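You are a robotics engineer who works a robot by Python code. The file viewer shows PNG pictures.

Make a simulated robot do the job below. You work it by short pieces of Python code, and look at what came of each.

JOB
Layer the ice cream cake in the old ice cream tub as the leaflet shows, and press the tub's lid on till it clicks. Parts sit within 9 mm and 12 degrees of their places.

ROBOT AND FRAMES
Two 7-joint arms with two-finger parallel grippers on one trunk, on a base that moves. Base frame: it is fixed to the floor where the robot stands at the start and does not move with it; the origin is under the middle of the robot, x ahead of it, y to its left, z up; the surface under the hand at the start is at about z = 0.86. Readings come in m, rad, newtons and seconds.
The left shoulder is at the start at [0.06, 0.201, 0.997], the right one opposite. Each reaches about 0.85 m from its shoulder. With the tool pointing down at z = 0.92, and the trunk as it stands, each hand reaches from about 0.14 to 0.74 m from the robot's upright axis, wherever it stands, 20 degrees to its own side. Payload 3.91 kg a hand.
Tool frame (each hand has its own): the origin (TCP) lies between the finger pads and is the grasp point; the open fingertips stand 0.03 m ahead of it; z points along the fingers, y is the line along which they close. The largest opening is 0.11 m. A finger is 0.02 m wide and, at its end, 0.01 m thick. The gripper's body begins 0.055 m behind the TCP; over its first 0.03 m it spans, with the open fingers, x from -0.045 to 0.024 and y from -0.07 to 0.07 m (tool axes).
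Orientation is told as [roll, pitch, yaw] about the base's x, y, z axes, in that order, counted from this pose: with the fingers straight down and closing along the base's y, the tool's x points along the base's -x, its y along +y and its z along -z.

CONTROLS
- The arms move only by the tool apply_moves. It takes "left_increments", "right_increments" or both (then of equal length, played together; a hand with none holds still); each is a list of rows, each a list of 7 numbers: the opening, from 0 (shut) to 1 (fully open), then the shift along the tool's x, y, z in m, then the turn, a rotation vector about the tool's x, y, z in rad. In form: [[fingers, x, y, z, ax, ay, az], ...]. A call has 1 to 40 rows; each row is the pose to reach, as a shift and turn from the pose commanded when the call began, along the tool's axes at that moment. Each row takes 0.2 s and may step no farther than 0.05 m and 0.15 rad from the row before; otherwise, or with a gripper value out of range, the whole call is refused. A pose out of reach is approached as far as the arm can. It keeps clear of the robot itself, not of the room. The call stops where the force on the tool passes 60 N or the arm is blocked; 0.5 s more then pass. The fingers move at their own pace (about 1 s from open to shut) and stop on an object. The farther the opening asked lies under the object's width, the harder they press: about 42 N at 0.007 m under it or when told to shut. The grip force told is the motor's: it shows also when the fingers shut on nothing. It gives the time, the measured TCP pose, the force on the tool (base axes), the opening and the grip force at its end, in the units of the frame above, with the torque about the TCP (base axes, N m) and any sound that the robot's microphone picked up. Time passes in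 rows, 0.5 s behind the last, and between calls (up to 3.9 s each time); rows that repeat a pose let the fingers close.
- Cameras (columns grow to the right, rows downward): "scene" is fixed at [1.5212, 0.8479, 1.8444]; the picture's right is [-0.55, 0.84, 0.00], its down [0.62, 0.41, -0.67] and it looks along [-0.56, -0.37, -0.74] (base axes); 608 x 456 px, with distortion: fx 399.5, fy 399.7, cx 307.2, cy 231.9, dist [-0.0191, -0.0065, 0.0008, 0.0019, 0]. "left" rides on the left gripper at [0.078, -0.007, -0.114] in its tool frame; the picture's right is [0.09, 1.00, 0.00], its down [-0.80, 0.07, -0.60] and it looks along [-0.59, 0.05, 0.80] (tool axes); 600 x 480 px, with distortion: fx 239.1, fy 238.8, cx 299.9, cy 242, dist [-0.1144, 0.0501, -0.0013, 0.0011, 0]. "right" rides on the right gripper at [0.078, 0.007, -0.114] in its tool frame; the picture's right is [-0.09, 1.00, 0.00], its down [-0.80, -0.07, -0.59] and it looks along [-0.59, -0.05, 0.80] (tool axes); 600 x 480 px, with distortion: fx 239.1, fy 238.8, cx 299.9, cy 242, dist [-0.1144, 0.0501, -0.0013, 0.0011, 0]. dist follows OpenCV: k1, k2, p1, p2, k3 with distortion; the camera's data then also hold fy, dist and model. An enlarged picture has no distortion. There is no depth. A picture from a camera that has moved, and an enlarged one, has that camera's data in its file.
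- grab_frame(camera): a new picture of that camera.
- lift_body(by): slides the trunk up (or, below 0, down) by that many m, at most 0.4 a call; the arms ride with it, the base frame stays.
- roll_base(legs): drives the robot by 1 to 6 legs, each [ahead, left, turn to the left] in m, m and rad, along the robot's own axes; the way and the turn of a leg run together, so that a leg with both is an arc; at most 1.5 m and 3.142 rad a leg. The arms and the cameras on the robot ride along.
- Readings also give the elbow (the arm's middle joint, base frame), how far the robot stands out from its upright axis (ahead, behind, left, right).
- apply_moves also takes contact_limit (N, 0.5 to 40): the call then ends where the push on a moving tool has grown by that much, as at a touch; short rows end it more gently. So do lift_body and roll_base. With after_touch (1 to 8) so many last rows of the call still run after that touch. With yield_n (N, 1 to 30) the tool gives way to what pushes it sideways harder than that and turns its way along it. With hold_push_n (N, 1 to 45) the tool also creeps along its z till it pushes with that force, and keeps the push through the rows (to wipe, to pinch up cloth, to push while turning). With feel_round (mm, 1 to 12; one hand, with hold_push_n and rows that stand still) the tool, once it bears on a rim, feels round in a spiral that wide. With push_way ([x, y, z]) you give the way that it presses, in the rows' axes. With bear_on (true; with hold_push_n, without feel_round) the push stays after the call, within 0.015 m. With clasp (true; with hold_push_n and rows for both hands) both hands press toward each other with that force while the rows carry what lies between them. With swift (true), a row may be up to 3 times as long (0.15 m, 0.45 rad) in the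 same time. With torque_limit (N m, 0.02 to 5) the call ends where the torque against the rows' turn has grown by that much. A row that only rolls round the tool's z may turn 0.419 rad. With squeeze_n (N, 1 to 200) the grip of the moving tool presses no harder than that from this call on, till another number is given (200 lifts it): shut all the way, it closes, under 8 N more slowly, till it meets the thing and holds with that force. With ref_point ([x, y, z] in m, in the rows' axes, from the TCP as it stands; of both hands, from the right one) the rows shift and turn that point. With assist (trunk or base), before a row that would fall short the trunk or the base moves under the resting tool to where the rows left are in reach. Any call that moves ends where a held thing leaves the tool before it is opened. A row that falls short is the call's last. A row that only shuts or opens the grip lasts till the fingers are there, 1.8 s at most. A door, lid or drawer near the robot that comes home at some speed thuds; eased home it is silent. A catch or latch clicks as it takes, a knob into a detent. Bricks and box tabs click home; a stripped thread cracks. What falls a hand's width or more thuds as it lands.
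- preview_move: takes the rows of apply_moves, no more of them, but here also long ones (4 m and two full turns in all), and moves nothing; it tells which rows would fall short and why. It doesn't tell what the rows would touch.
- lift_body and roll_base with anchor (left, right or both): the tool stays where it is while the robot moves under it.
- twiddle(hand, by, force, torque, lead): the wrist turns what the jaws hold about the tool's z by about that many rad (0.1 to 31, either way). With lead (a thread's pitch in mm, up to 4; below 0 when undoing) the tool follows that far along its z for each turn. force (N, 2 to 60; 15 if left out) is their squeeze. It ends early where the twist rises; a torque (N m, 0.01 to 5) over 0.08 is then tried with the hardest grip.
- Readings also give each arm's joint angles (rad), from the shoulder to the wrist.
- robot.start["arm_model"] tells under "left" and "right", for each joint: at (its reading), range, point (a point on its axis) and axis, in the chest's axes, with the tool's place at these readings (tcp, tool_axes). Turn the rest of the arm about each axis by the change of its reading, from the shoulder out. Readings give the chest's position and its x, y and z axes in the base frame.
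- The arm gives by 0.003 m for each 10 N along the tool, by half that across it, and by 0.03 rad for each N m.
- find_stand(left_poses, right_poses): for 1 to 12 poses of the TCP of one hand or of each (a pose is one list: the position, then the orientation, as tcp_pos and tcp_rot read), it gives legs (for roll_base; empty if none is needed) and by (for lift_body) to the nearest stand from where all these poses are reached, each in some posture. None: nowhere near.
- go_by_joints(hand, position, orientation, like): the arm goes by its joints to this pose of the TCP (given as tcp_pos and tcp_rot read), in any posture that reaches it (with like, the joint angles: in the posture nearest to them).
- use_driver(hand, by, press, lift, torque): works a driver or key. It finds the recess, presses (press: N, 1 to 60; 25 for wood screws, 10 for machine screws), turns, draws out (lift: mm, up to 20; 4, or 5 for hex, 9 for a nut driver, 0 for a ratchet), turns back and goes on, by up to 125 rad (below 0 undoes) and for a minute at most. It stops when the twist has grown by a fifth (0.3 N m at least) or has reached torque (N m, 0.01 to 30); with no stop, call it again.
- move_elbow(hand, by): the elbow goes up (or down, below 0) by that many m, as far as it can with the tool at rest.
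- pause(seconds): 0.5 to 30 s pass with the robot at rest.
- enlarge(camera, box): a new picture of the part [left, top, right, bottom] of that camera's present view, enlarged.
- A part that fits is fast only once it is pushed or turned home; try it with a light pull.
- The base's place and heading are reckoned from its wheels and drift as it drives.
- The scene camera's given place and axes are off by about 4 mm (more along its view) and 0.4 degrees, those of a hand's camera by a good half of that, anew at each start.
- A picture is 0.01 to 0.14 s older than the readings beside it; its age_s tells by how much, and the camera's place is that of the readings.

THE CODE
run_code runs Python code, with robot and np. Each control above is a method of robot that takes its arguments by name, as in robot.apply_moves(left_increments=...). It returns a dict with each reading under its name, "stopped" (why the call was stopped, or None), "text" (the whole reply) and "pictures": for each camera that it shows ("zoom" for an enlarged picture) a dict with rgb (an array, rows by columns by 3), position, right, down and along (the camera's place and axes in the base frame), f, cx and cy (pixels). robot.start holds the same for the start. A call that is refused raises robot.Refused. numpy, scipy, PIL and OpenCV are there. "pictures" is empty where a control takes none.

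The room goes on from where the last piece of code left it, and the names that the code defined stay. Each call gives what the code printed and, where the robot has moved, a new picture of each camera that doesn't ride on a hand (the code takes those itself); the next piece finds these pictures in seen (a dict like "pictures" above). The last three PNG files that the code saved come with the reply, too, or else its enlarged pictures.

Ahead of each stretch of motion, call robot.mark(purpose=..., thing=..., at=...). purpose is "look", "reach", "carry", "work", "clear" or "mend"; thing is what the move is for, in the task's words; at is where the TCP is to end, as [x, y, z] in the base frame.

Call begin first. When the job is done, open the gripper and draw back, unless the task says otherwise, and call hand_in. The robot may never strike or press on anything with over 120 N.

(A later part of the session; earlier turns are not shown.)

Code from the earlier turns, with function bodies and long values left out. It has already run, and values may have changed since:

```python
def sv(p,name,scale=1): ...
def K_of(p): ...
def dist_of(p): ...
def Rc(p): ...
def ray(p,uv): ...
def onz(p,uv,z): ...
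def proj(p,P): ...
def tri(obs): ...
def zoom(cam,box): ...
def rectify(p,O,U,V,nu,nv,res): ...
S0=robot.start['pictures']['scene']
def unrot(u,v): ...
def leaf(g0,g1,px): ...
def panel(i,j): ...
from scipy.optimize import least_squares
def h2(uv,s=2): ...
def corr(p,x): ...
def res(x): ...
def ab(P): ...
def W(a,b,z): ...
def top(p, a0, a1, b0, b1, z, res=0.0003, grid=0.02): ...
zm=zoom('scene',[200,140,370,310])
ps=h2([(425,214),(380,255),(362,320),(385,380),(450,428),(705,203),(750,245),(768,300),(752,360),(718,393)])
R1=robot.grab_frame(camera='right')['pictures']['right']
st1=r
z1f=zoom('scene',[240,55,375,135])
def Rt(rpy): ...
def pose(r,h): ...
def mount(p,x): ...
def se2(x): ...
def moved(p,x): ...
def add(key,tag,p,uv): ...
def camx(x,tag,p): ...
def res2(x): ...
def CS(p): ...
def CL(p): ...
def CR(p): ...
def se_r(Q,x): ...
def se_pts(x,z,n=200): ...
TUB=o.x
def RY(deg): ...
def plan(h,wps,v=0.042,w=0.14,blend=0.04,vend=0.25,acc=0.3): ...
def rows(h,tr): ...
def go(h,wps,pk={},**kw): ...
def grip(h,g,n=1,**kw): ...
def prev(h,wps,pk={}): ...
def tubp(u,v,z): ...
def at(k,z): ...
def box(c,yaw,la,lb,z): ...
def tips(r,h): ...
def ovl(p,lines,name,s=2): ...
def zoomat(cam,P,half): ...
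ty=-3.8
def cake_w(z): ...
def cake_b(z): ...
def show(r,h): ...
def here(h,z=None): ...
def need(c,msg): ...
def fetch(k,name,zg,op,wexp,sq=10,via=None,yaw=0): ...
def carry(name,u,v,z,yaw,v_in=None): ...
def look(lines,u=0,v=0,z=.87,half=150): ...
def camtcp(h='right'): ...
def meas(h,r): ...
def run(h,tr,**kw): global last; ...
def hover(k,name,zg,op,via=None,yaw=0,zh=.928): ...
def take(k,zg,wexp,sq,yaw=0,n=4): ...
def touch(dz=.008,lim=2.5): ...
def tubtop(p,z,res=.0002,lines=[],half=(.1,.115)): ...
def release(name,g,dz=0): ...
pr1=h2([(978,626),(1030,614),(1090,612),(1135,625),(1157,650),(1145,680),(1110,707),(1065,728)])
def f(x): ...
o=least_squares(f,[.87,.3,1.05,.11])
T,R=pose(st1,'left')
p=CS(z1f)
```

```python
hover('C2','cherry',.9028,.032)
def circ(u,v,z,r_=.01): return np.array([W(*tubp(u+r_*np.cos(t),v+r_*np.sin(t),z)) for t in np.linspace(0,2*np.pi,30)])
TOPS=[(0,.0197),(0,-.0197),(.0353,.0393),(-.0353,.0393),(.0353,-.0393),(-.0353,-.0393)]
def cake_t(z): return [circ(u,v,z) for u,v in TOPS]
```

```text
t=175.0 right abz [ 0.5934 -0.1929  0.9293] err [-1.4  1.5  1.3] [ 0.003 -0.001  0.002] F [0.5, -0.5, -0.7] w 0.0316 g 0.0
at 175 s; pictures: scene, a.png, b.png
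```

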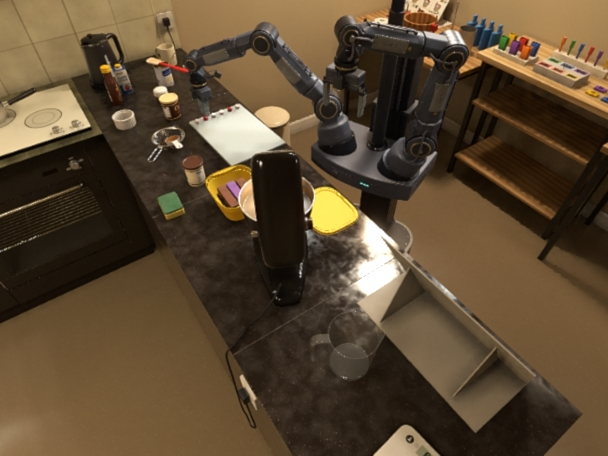

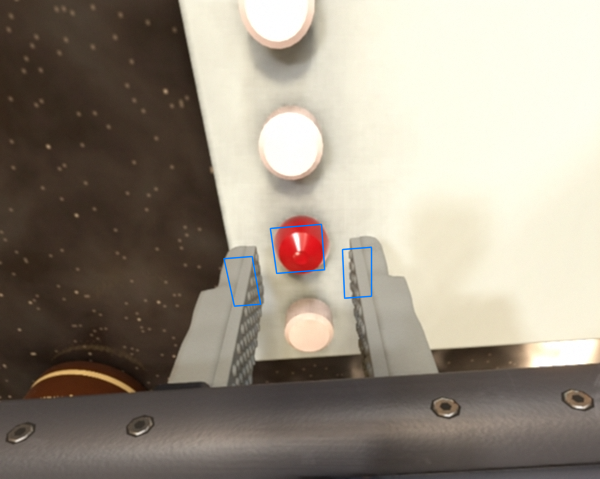

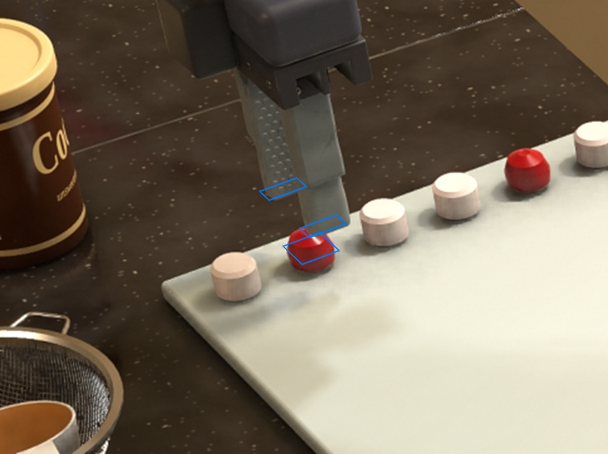

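```python
take('C2',.9025,.020,8,n=5)
carry('cherry',*TOPS[0],.953,ty)
r=touch(lim=2)
look(cake_b(.914)+cake_t(.922),z=.91,half=150)
```

```text
t=177.8 right abz [ 0.5941 -0.1947  0.905 ] err [-0.7 -0.3  2.5] [ 0.003 -0.001  0.002] F [-0.04, 0.02, 0.04] w 0.0218 g 10.7  
t=182.6 right abz [0.7437 0.3649 0.9519] err [-1.3  1.2 -1.1] [-0.001 -0.003  0.006] F [-0.1, 0.3, 0.1] w 0.0218 g 10.5  
t=183.8 right abz [0.7431 0.3642 0.9517] err [-1.6  0.3 -0. ] [-0.002 -0.001 -0.004] F [-1.0, -0.8, -0.1] w 0.0218 g 10.4 stopped in row 3 (right hand): the force on the tool changed by as much as was asked; the
at 184 s; pictures: scene, a.png, b.png
```

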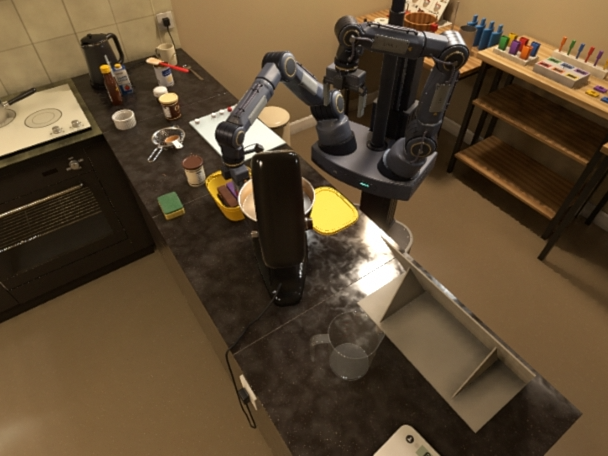

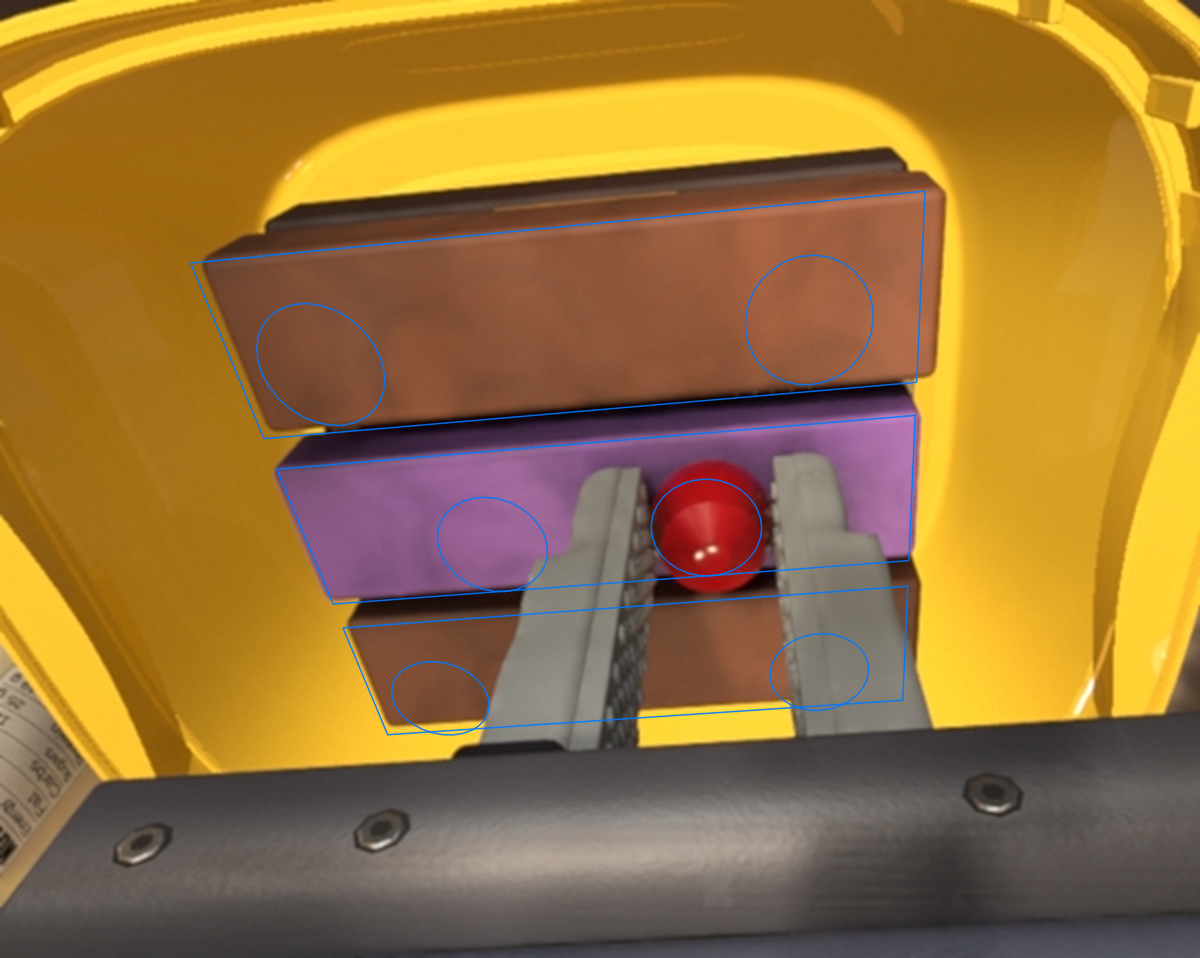

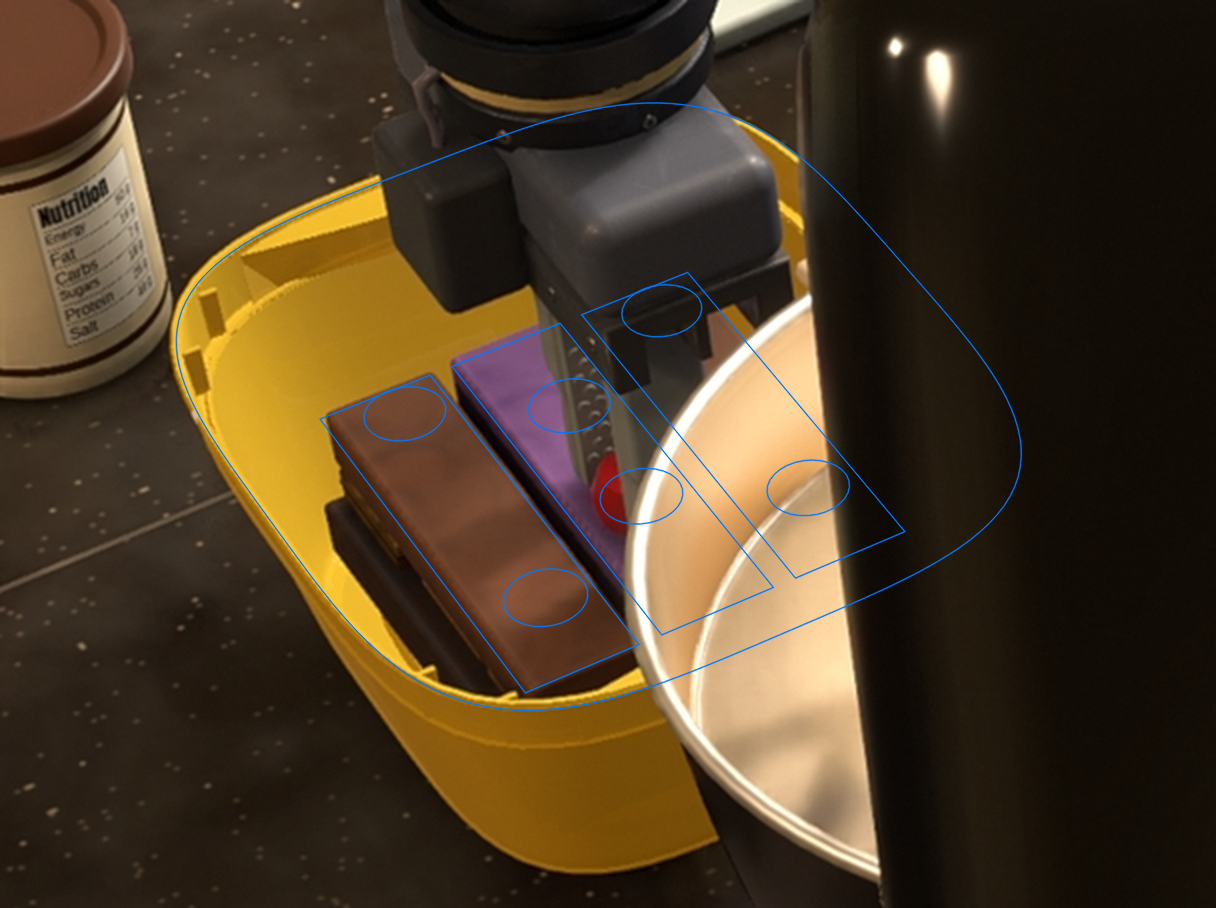

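```python
release('cherry',.032)
hover('C1','cherry',.9025,.032)
ovl(zoomat('scene',W(*tubp(0,0,.92)),42),cake_t(.923)+[se_pts(TUB,TUB[6])],'c.png',1);
```

```text
t=184.3 right abz [0.7438 0.3643 0.9518] err [-0.9  0.4  0.8] [-0.002  0.001 -0.004] F [-0.16, 0.07, -0.1] w 0.0315 g 0.1  
t=189.0 right abz [ 0.4739 -0.1952  0.9283] err [-0.8 -1.4  0.3] [ 0.002 -0.003 -0.006] F [0.9, 0.8, -0.2] w 0.0315 g 0.1
at 189 s; pictures: scene, a.png, b.png, c.png
```

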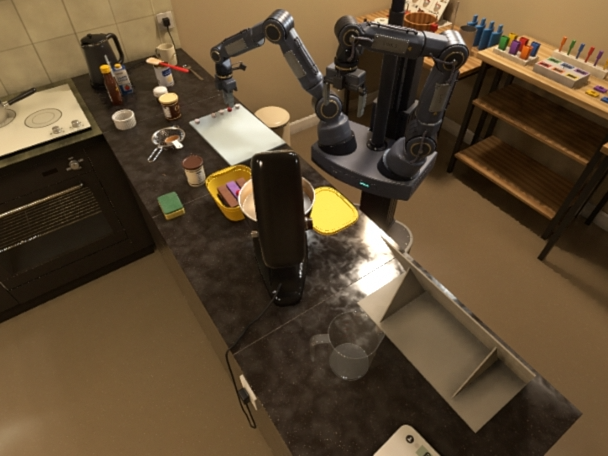

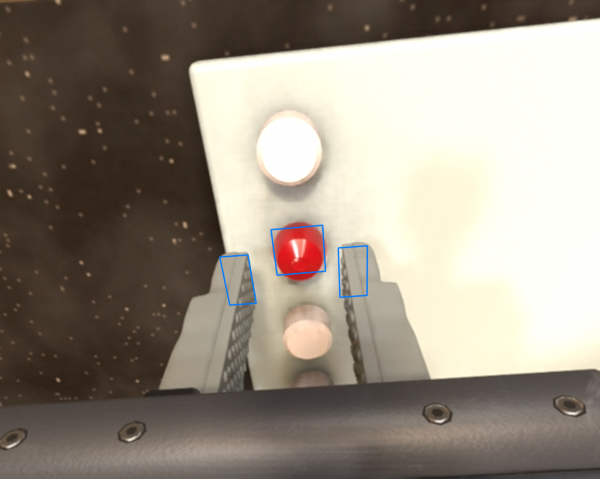

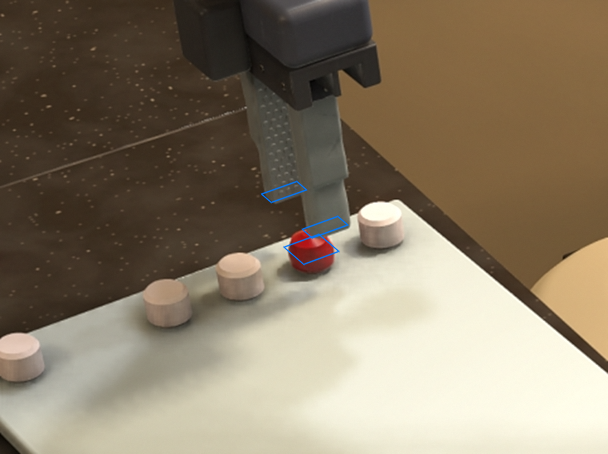

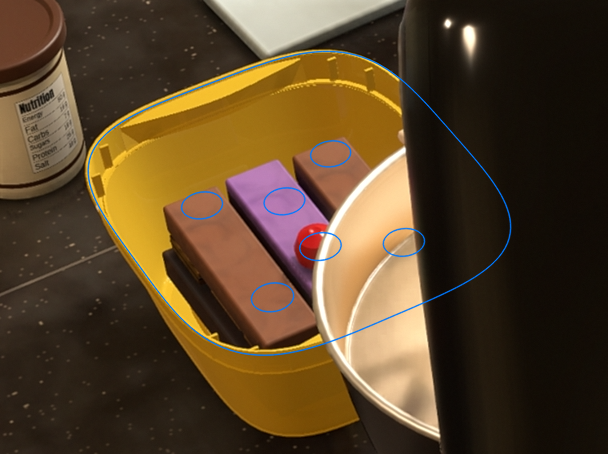

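```python
take('C1',.9025,.022,8,n=5)
carry('cherry',0,-.0205,.954,ty)
r=touch(lim=2)
look(cake_b(.915)+cake_t(.925),z=.91,half=150)
```

```text
t=191.9 right abz [ 0.4746 -0.1951  0.9021] err [-0.1 -1.2 -0.4] [-0.003 -0.003  0.005] F [0.15, 0.17, 0.05] w 0.0216 g 8.6  
t=196.5 right abz [0.7425 0.3255 0.9521] err [ 0.3  2.  -1.9] [-0.001 -0.001  0.003] F [-0.4, 0.5, -1.3] w 0.0216 g 8.6  
t=198.0 right abz [0.7419 0.3251 0.9504] err [-0.4  1.2 -0. ] [-0.001 -0.001  0.003] F [1.0, 0.4, -0.5] w 0.0216 g 8.0 stopped in row 5 (right hand): the force on the tool changed by as much as was asked; the
at 198 s; pictures: scene, a.png, b.png
```

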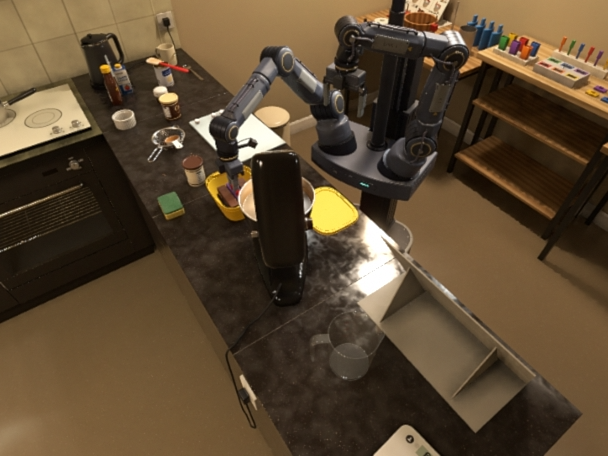

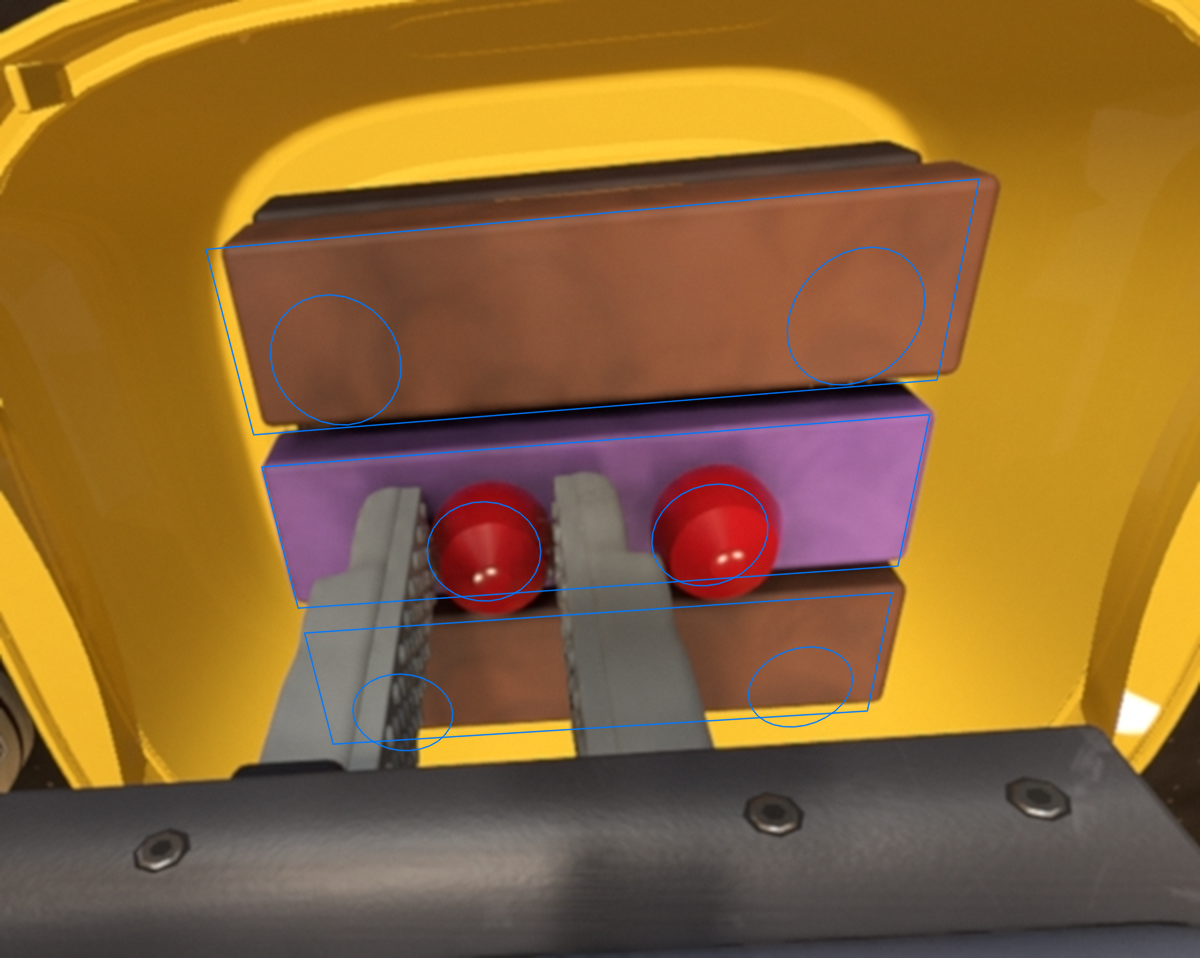

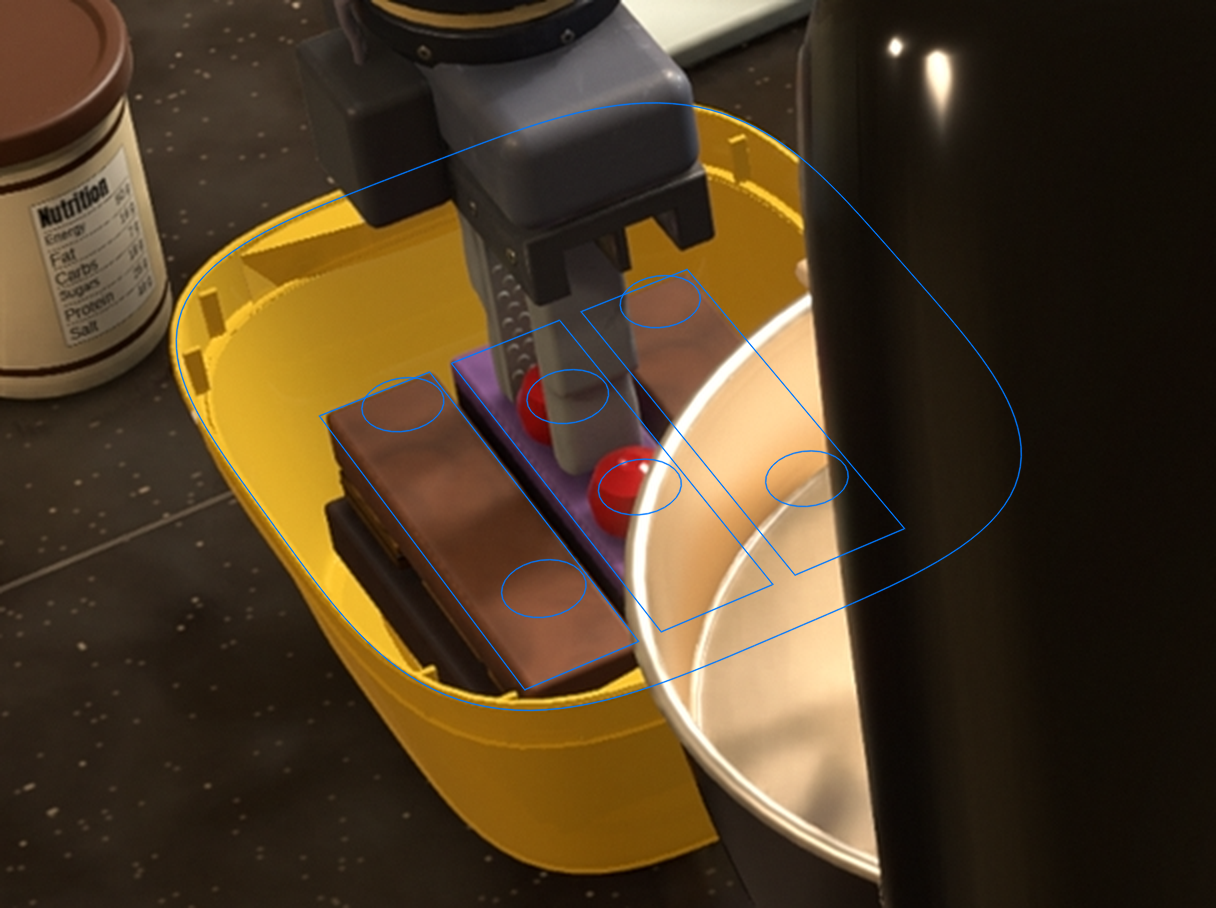

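```python
release('cherry',.027)
hover('M4','marshmallow',.9025,.032)
ovl(zoomat('scene',W(*tubp(0,0,.92)),42),cake_t(.925)+[se_pts(TUB,TUB[6])],'c.png',1);
```

```text
t=198.5 right abz [0.7416 0.3248 0.9504] err [-0.7  1.   0.8] [-0.001  0.     0.003] F [-0.16, 0.07, -0.21] w 0.0267 g 0.1  
t=202.7 right abz [ 0.6326 -0.1948  0.9284] err [-1.3 -0.3  0.4] [-0.003  0.     0.002] F [0.1, 0.3, -0.3] w 0.0315 g 0.1
at 203 s; pictures: scene, a.png, b.png, c.png
```

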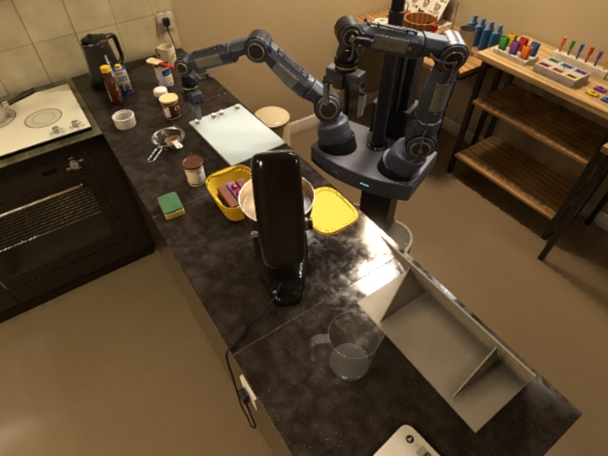

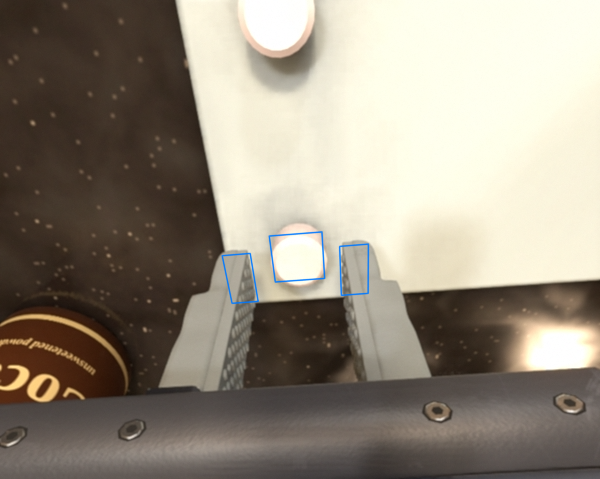

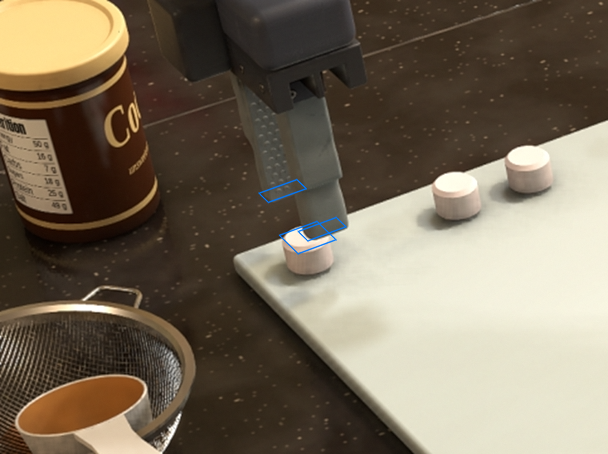

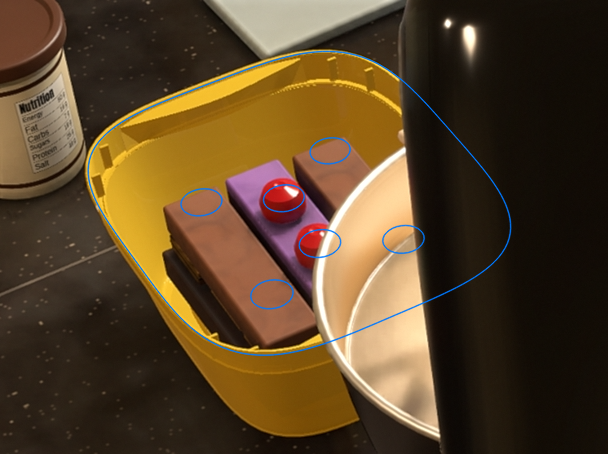

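```python
take('M4',.9025,.022,8,n=5)
carry('marshmallow',*TOPS[2],.954,ty,v_in=.02)
r=touch(lim=2)
look(cake_b(.915)+cake_t(.930),v=.01,z=.91,half=170)
```

```text
t=205.6 right abz [ 0.6327 -0.1955  0.9015] err [-1.2 -1.  -1. ] [-0.     0.005  0.002] F [-0.13, -0.02, 0.47] w 0.0212 g 6.2  
t=210.6 right abz [0.7815 0.3799 0.954 ] err [ 0.1 -1.   0. ] [ 0.003 -0.     0.001] F [0.3, 0.6, 0.5] w 0.0212 g 5.9  
t=212.2 right abz [0.7807 0.3804 0.9481] err [-0.7 -0.3 -0. ] [ 0.003 -0.     0.001] F [1.1, 0.6, 0.5] w 0.0212 g 6.1 stopped in row 5 (right hand): the force on the tool changed by as much as was asked; the
at 212 s; pictures: scene, a.png, b.png
```

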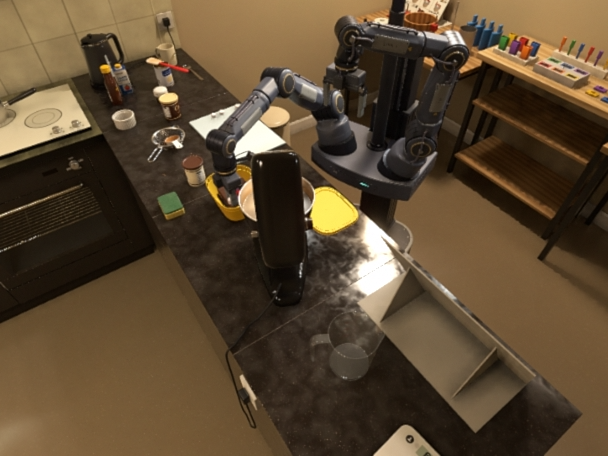

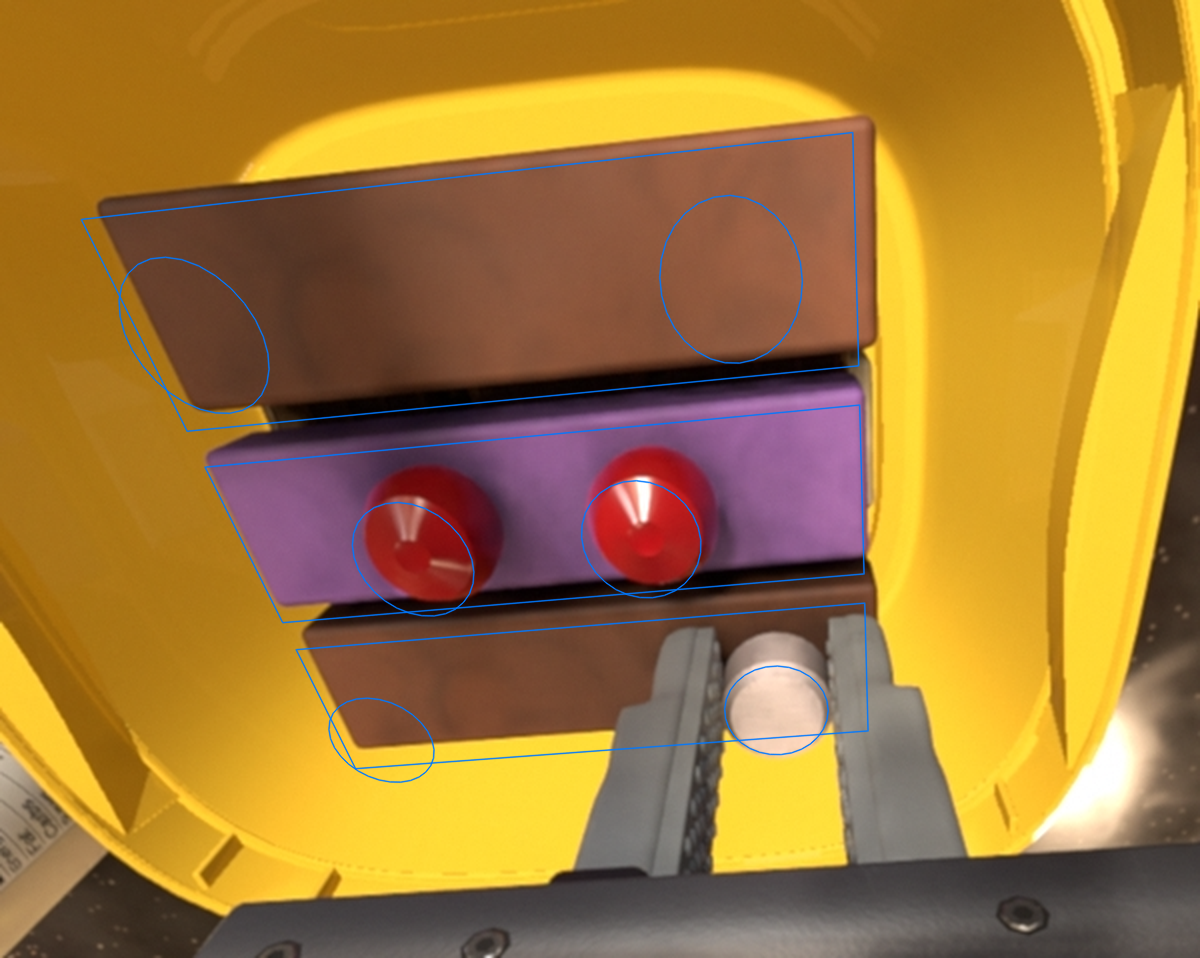

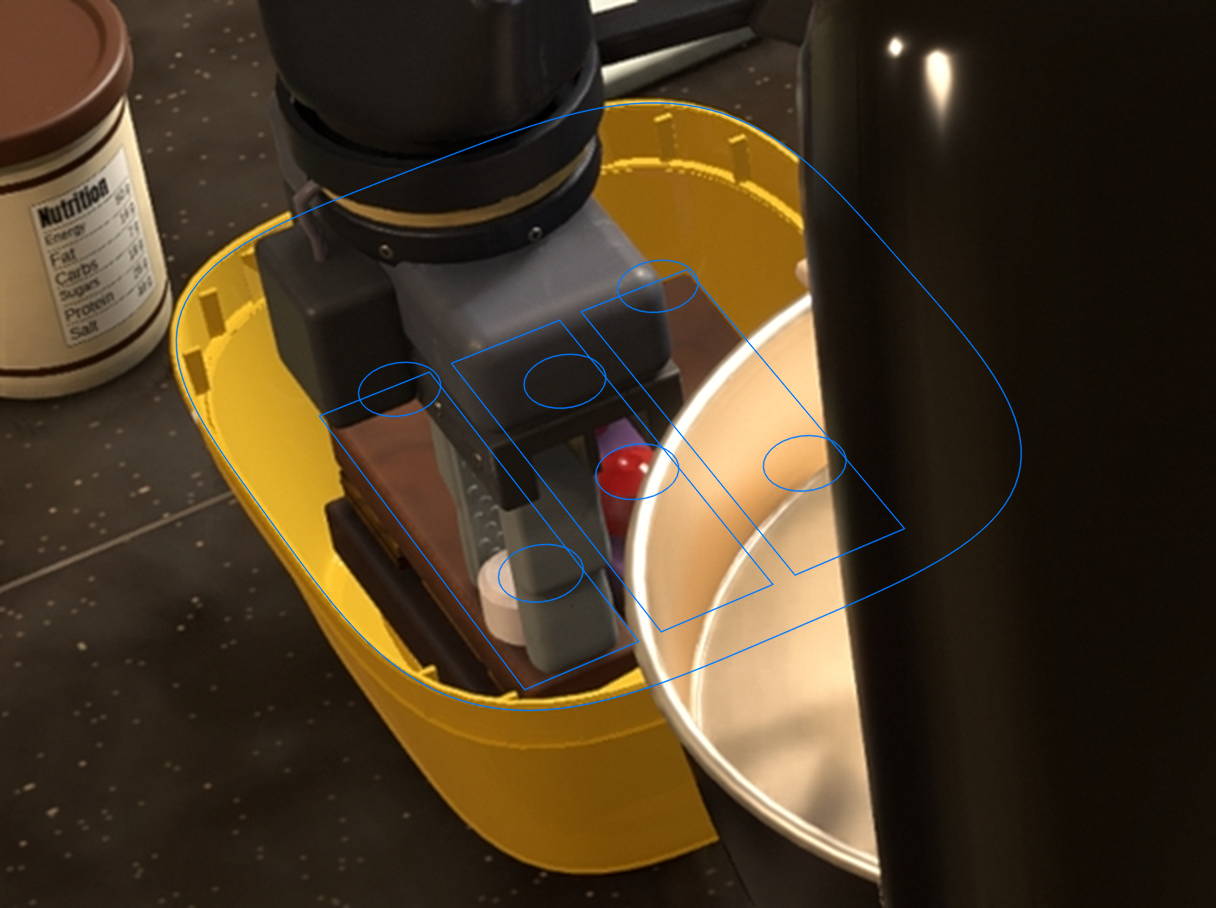

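```python
release('marshmallow',.032,dz=.001)
hover('M3','marshmallow',.9035,.032,via=tubp(.0353,.012,1.02))
ovl(zoomat('scene',W(*tubp(0,0,.92)),42),cake_t(.930)+[se_pts(TUB,TUB[6])],'c.png',1);
```

```text
t=213.0 right abz [0.7814 0.3796 0.9496] err [-0.1 -1.1  1.2] [ 0.002  0.001 -0.001] F [-0.5, 0.3, -0.1] w 0.0325 g 0.1  
t=217.7 right abz [ 0.555  -0.1944  0.9296] err [0.6 0.2 1.6] [ 0.001 -0.003 -0.006] F [0.0, 0.1, -0.1] w 0.0325 g 0.1
at 218 s; pictures: scene, a.png, b.png, c.png
```

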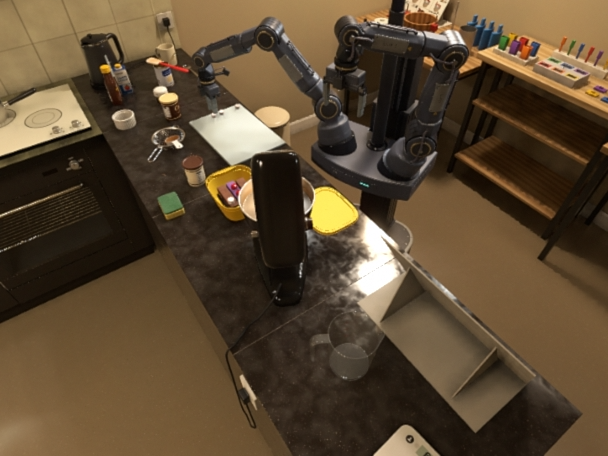

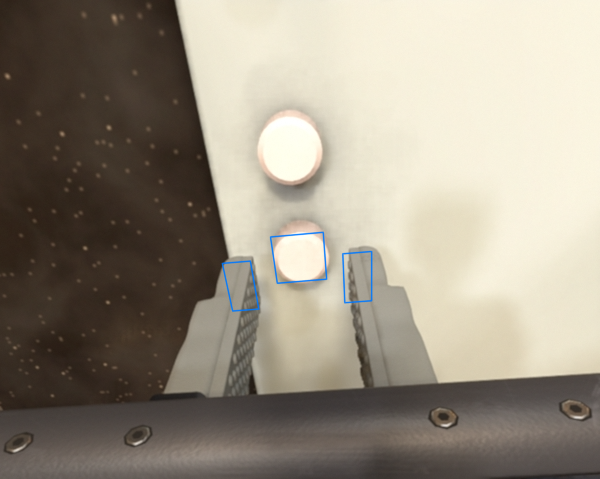

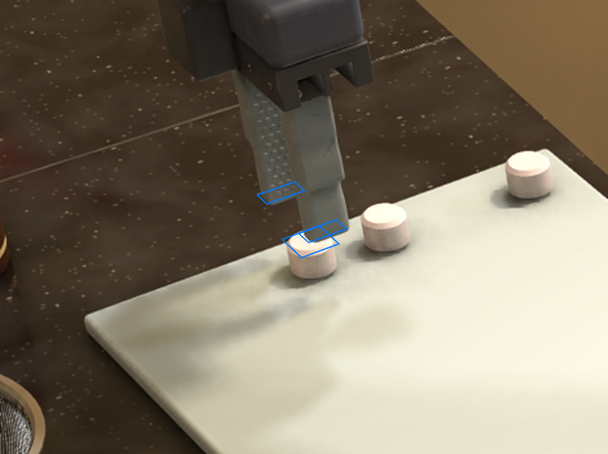

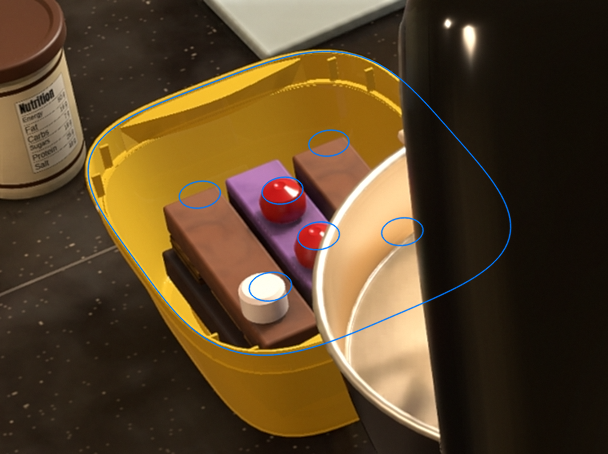

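```python
take('M3',.9035,.022,8,n=5)
carry('marshmallow',*TOPS[3],.954,ty,v_in=.02)
r=touch(lim=2)
look(cake_b(.915)+cake_t(.930),v=.01,z=.91,half=170)
```

```text
t=220.5 right abz [ 0.5539 -0.1941  0.9036] err [-0.5  0.4  0.1] [ 0.003 -0.002  0.001] F [-0.01, -0.06, -0.13] w 0.021 g 10.5  
t=225.1 right abz [0.7105 0.3848 0.9538] err [-0.5 -0.7 -0.2] [-0.002 -0.003  0.   ] F [0.4, -0.3, -0.1] w 0.021 g 10.9  
t=226.5 right abz [0.7104 0.3861 0.9499] err [-0.5  0.6 -0. ] [-0.002 -0.003  0.002] F [0.3, -0.5, 0.4] w 0.021 g 10.8 stopped in row 4 (right hand): the force on the tool changed by as much as was asked; the
at 226 s; pictures: scene, a.png, b.png
```

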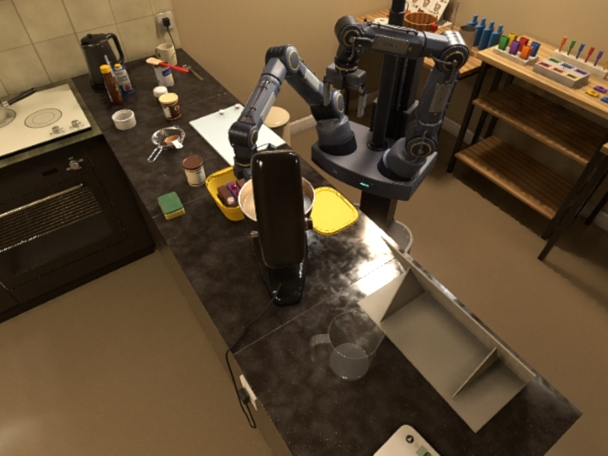

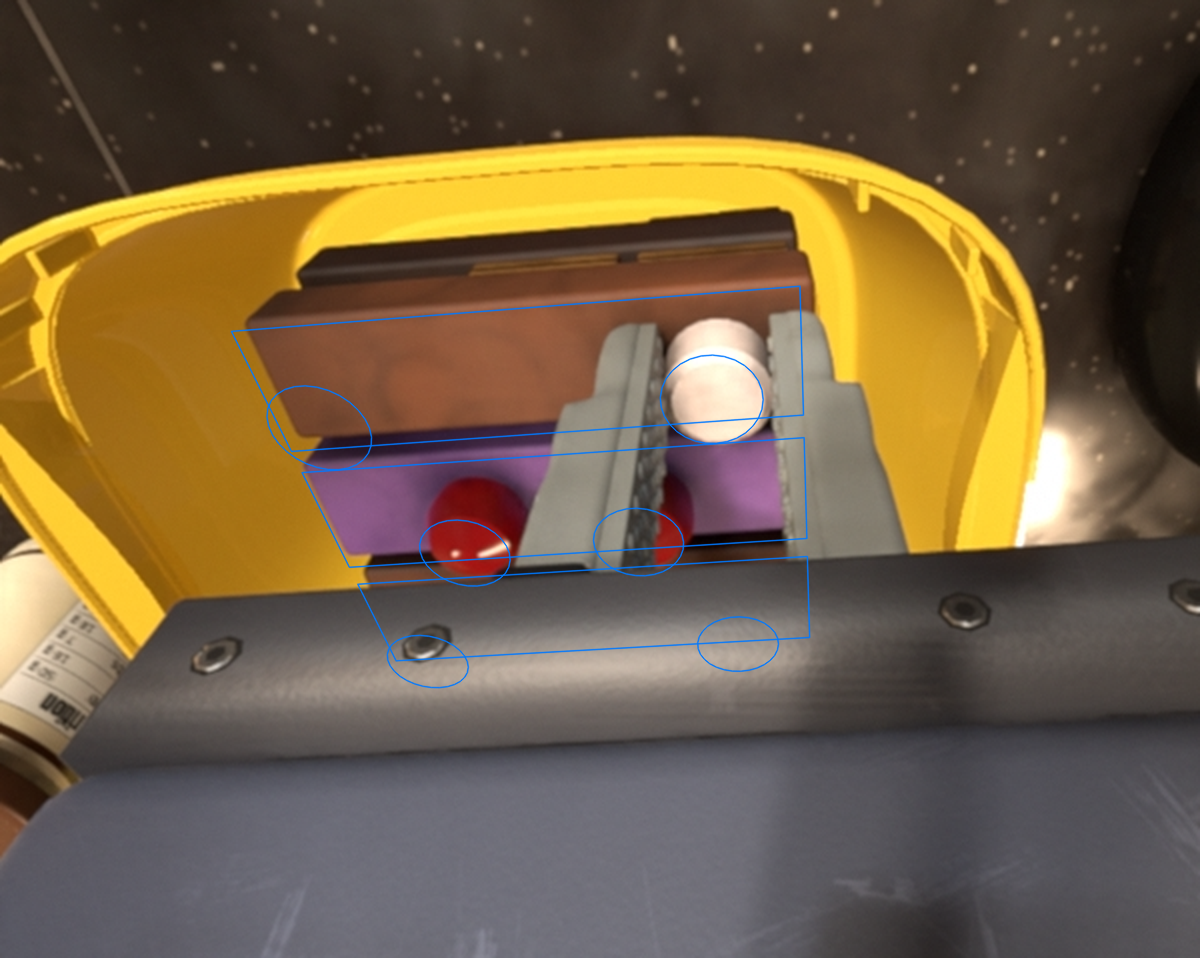

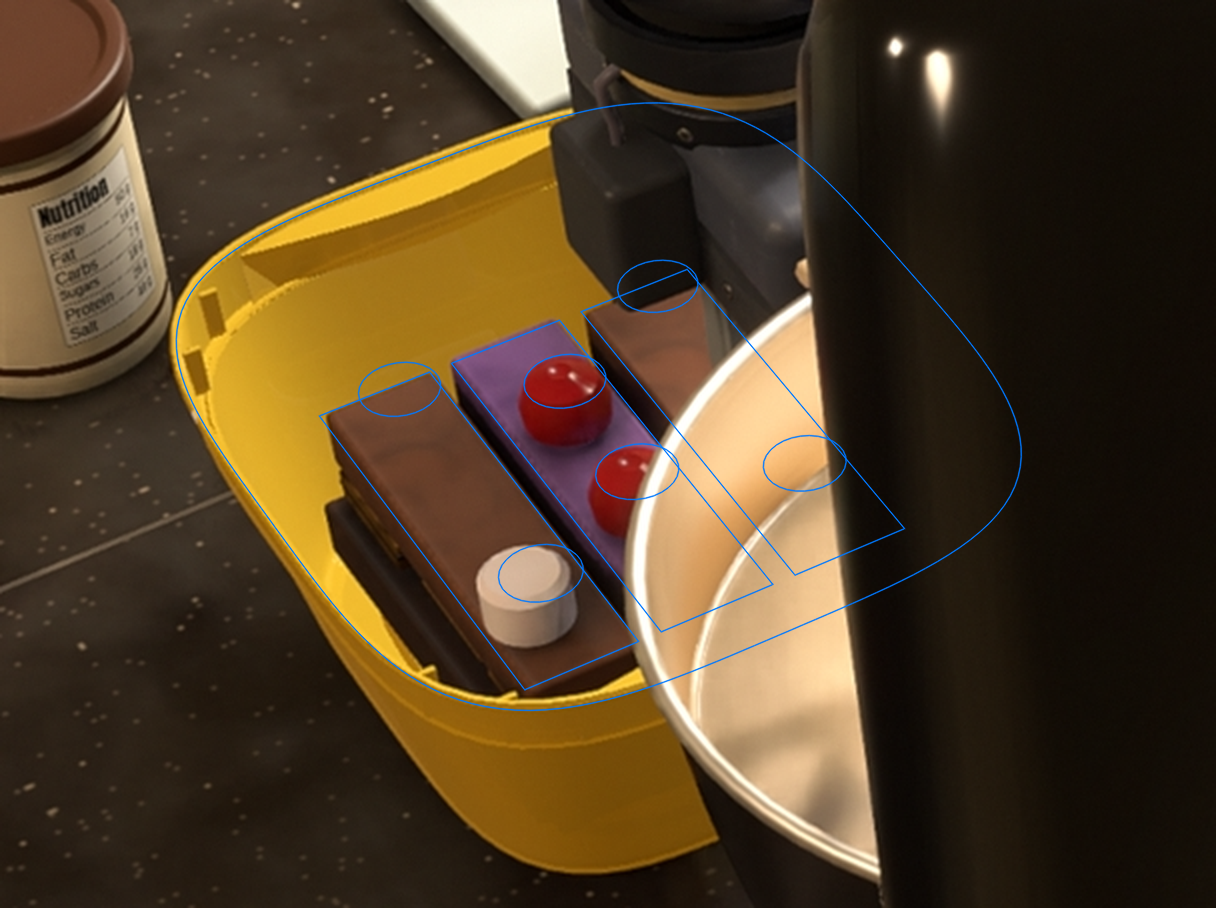

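```python
release('marshmallow',.032)
hover('M2','marshmallow',.9035,.032,via=tubp(-.0353,.012,1.02))
```

```text
t=227.2 right abz [0.71   0.3854 0.9509] err [-0.9 -0.1  1.7] [-0.002 -0.002  0.002] F [0.0, 0.14, -0.01] w 0.0321 g 0.1  
t=232.3 right abz [ 0.5139 -0.1955  0.9289] err [-0.6 -1.4  0.9] [ 0.004 -0.     0.002] F [-0.5, 0.5, 0.2] w 0.0321 g 0.0
at 232 s; pictures: scene, a.png, b.png
```

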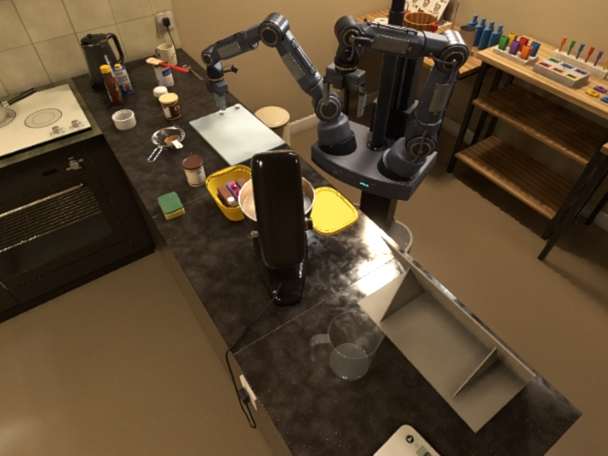

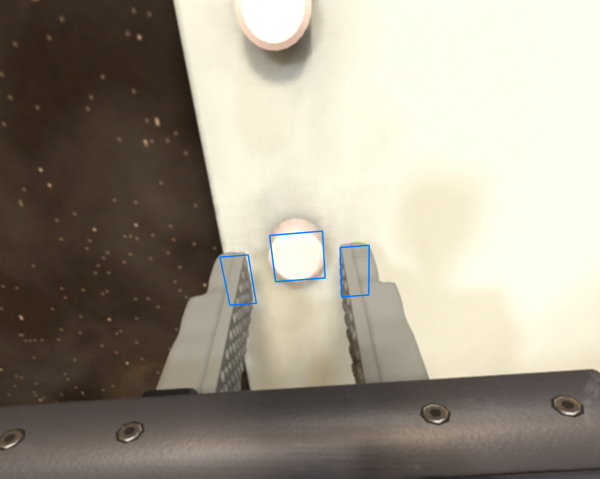

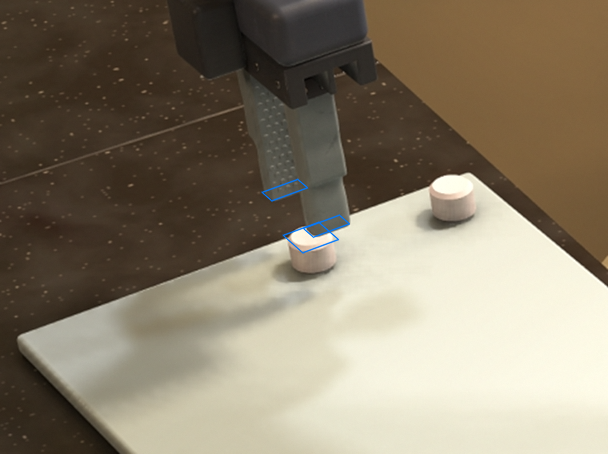

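```python
take('M2',.9035,.022,8,n=5)
carry('marshmallow',.0338,-.0393,.954,ty)
r=touch(lim=2)
look(cake_b(.915)+cake_t(.930),v=-.01,z=.91,half=170)
```

```text
t=235.1 right abz [ 0.5141 -0.194   0.9031] err [-0.4  0.1 -0.4] [ 0.002 -0.001  0.002] F [-0.04, 0.19, -0.02] w 0.0213 g 5.6  
t=239.8 right abz [0.7752 0.3034 0.9529] err [ 0.5  0.8 -1.1] [0.002 0.001 0.005] F [0.6, -0.1, 0.5] w 0.0213 g 4.7  
t=241.1 right abz [0.7752 0.3034 0.951 ] err [ 0.4  0.8 -0. ] [0.002 0.001 0.005] F [0.0, -0.2, 0.3] w 0.0213 g 5.5 stopped in row 4 (right hand): the force on the tool changed by as much as was asked; the
at 241 s; pictures: scene, a.png, b.png
```

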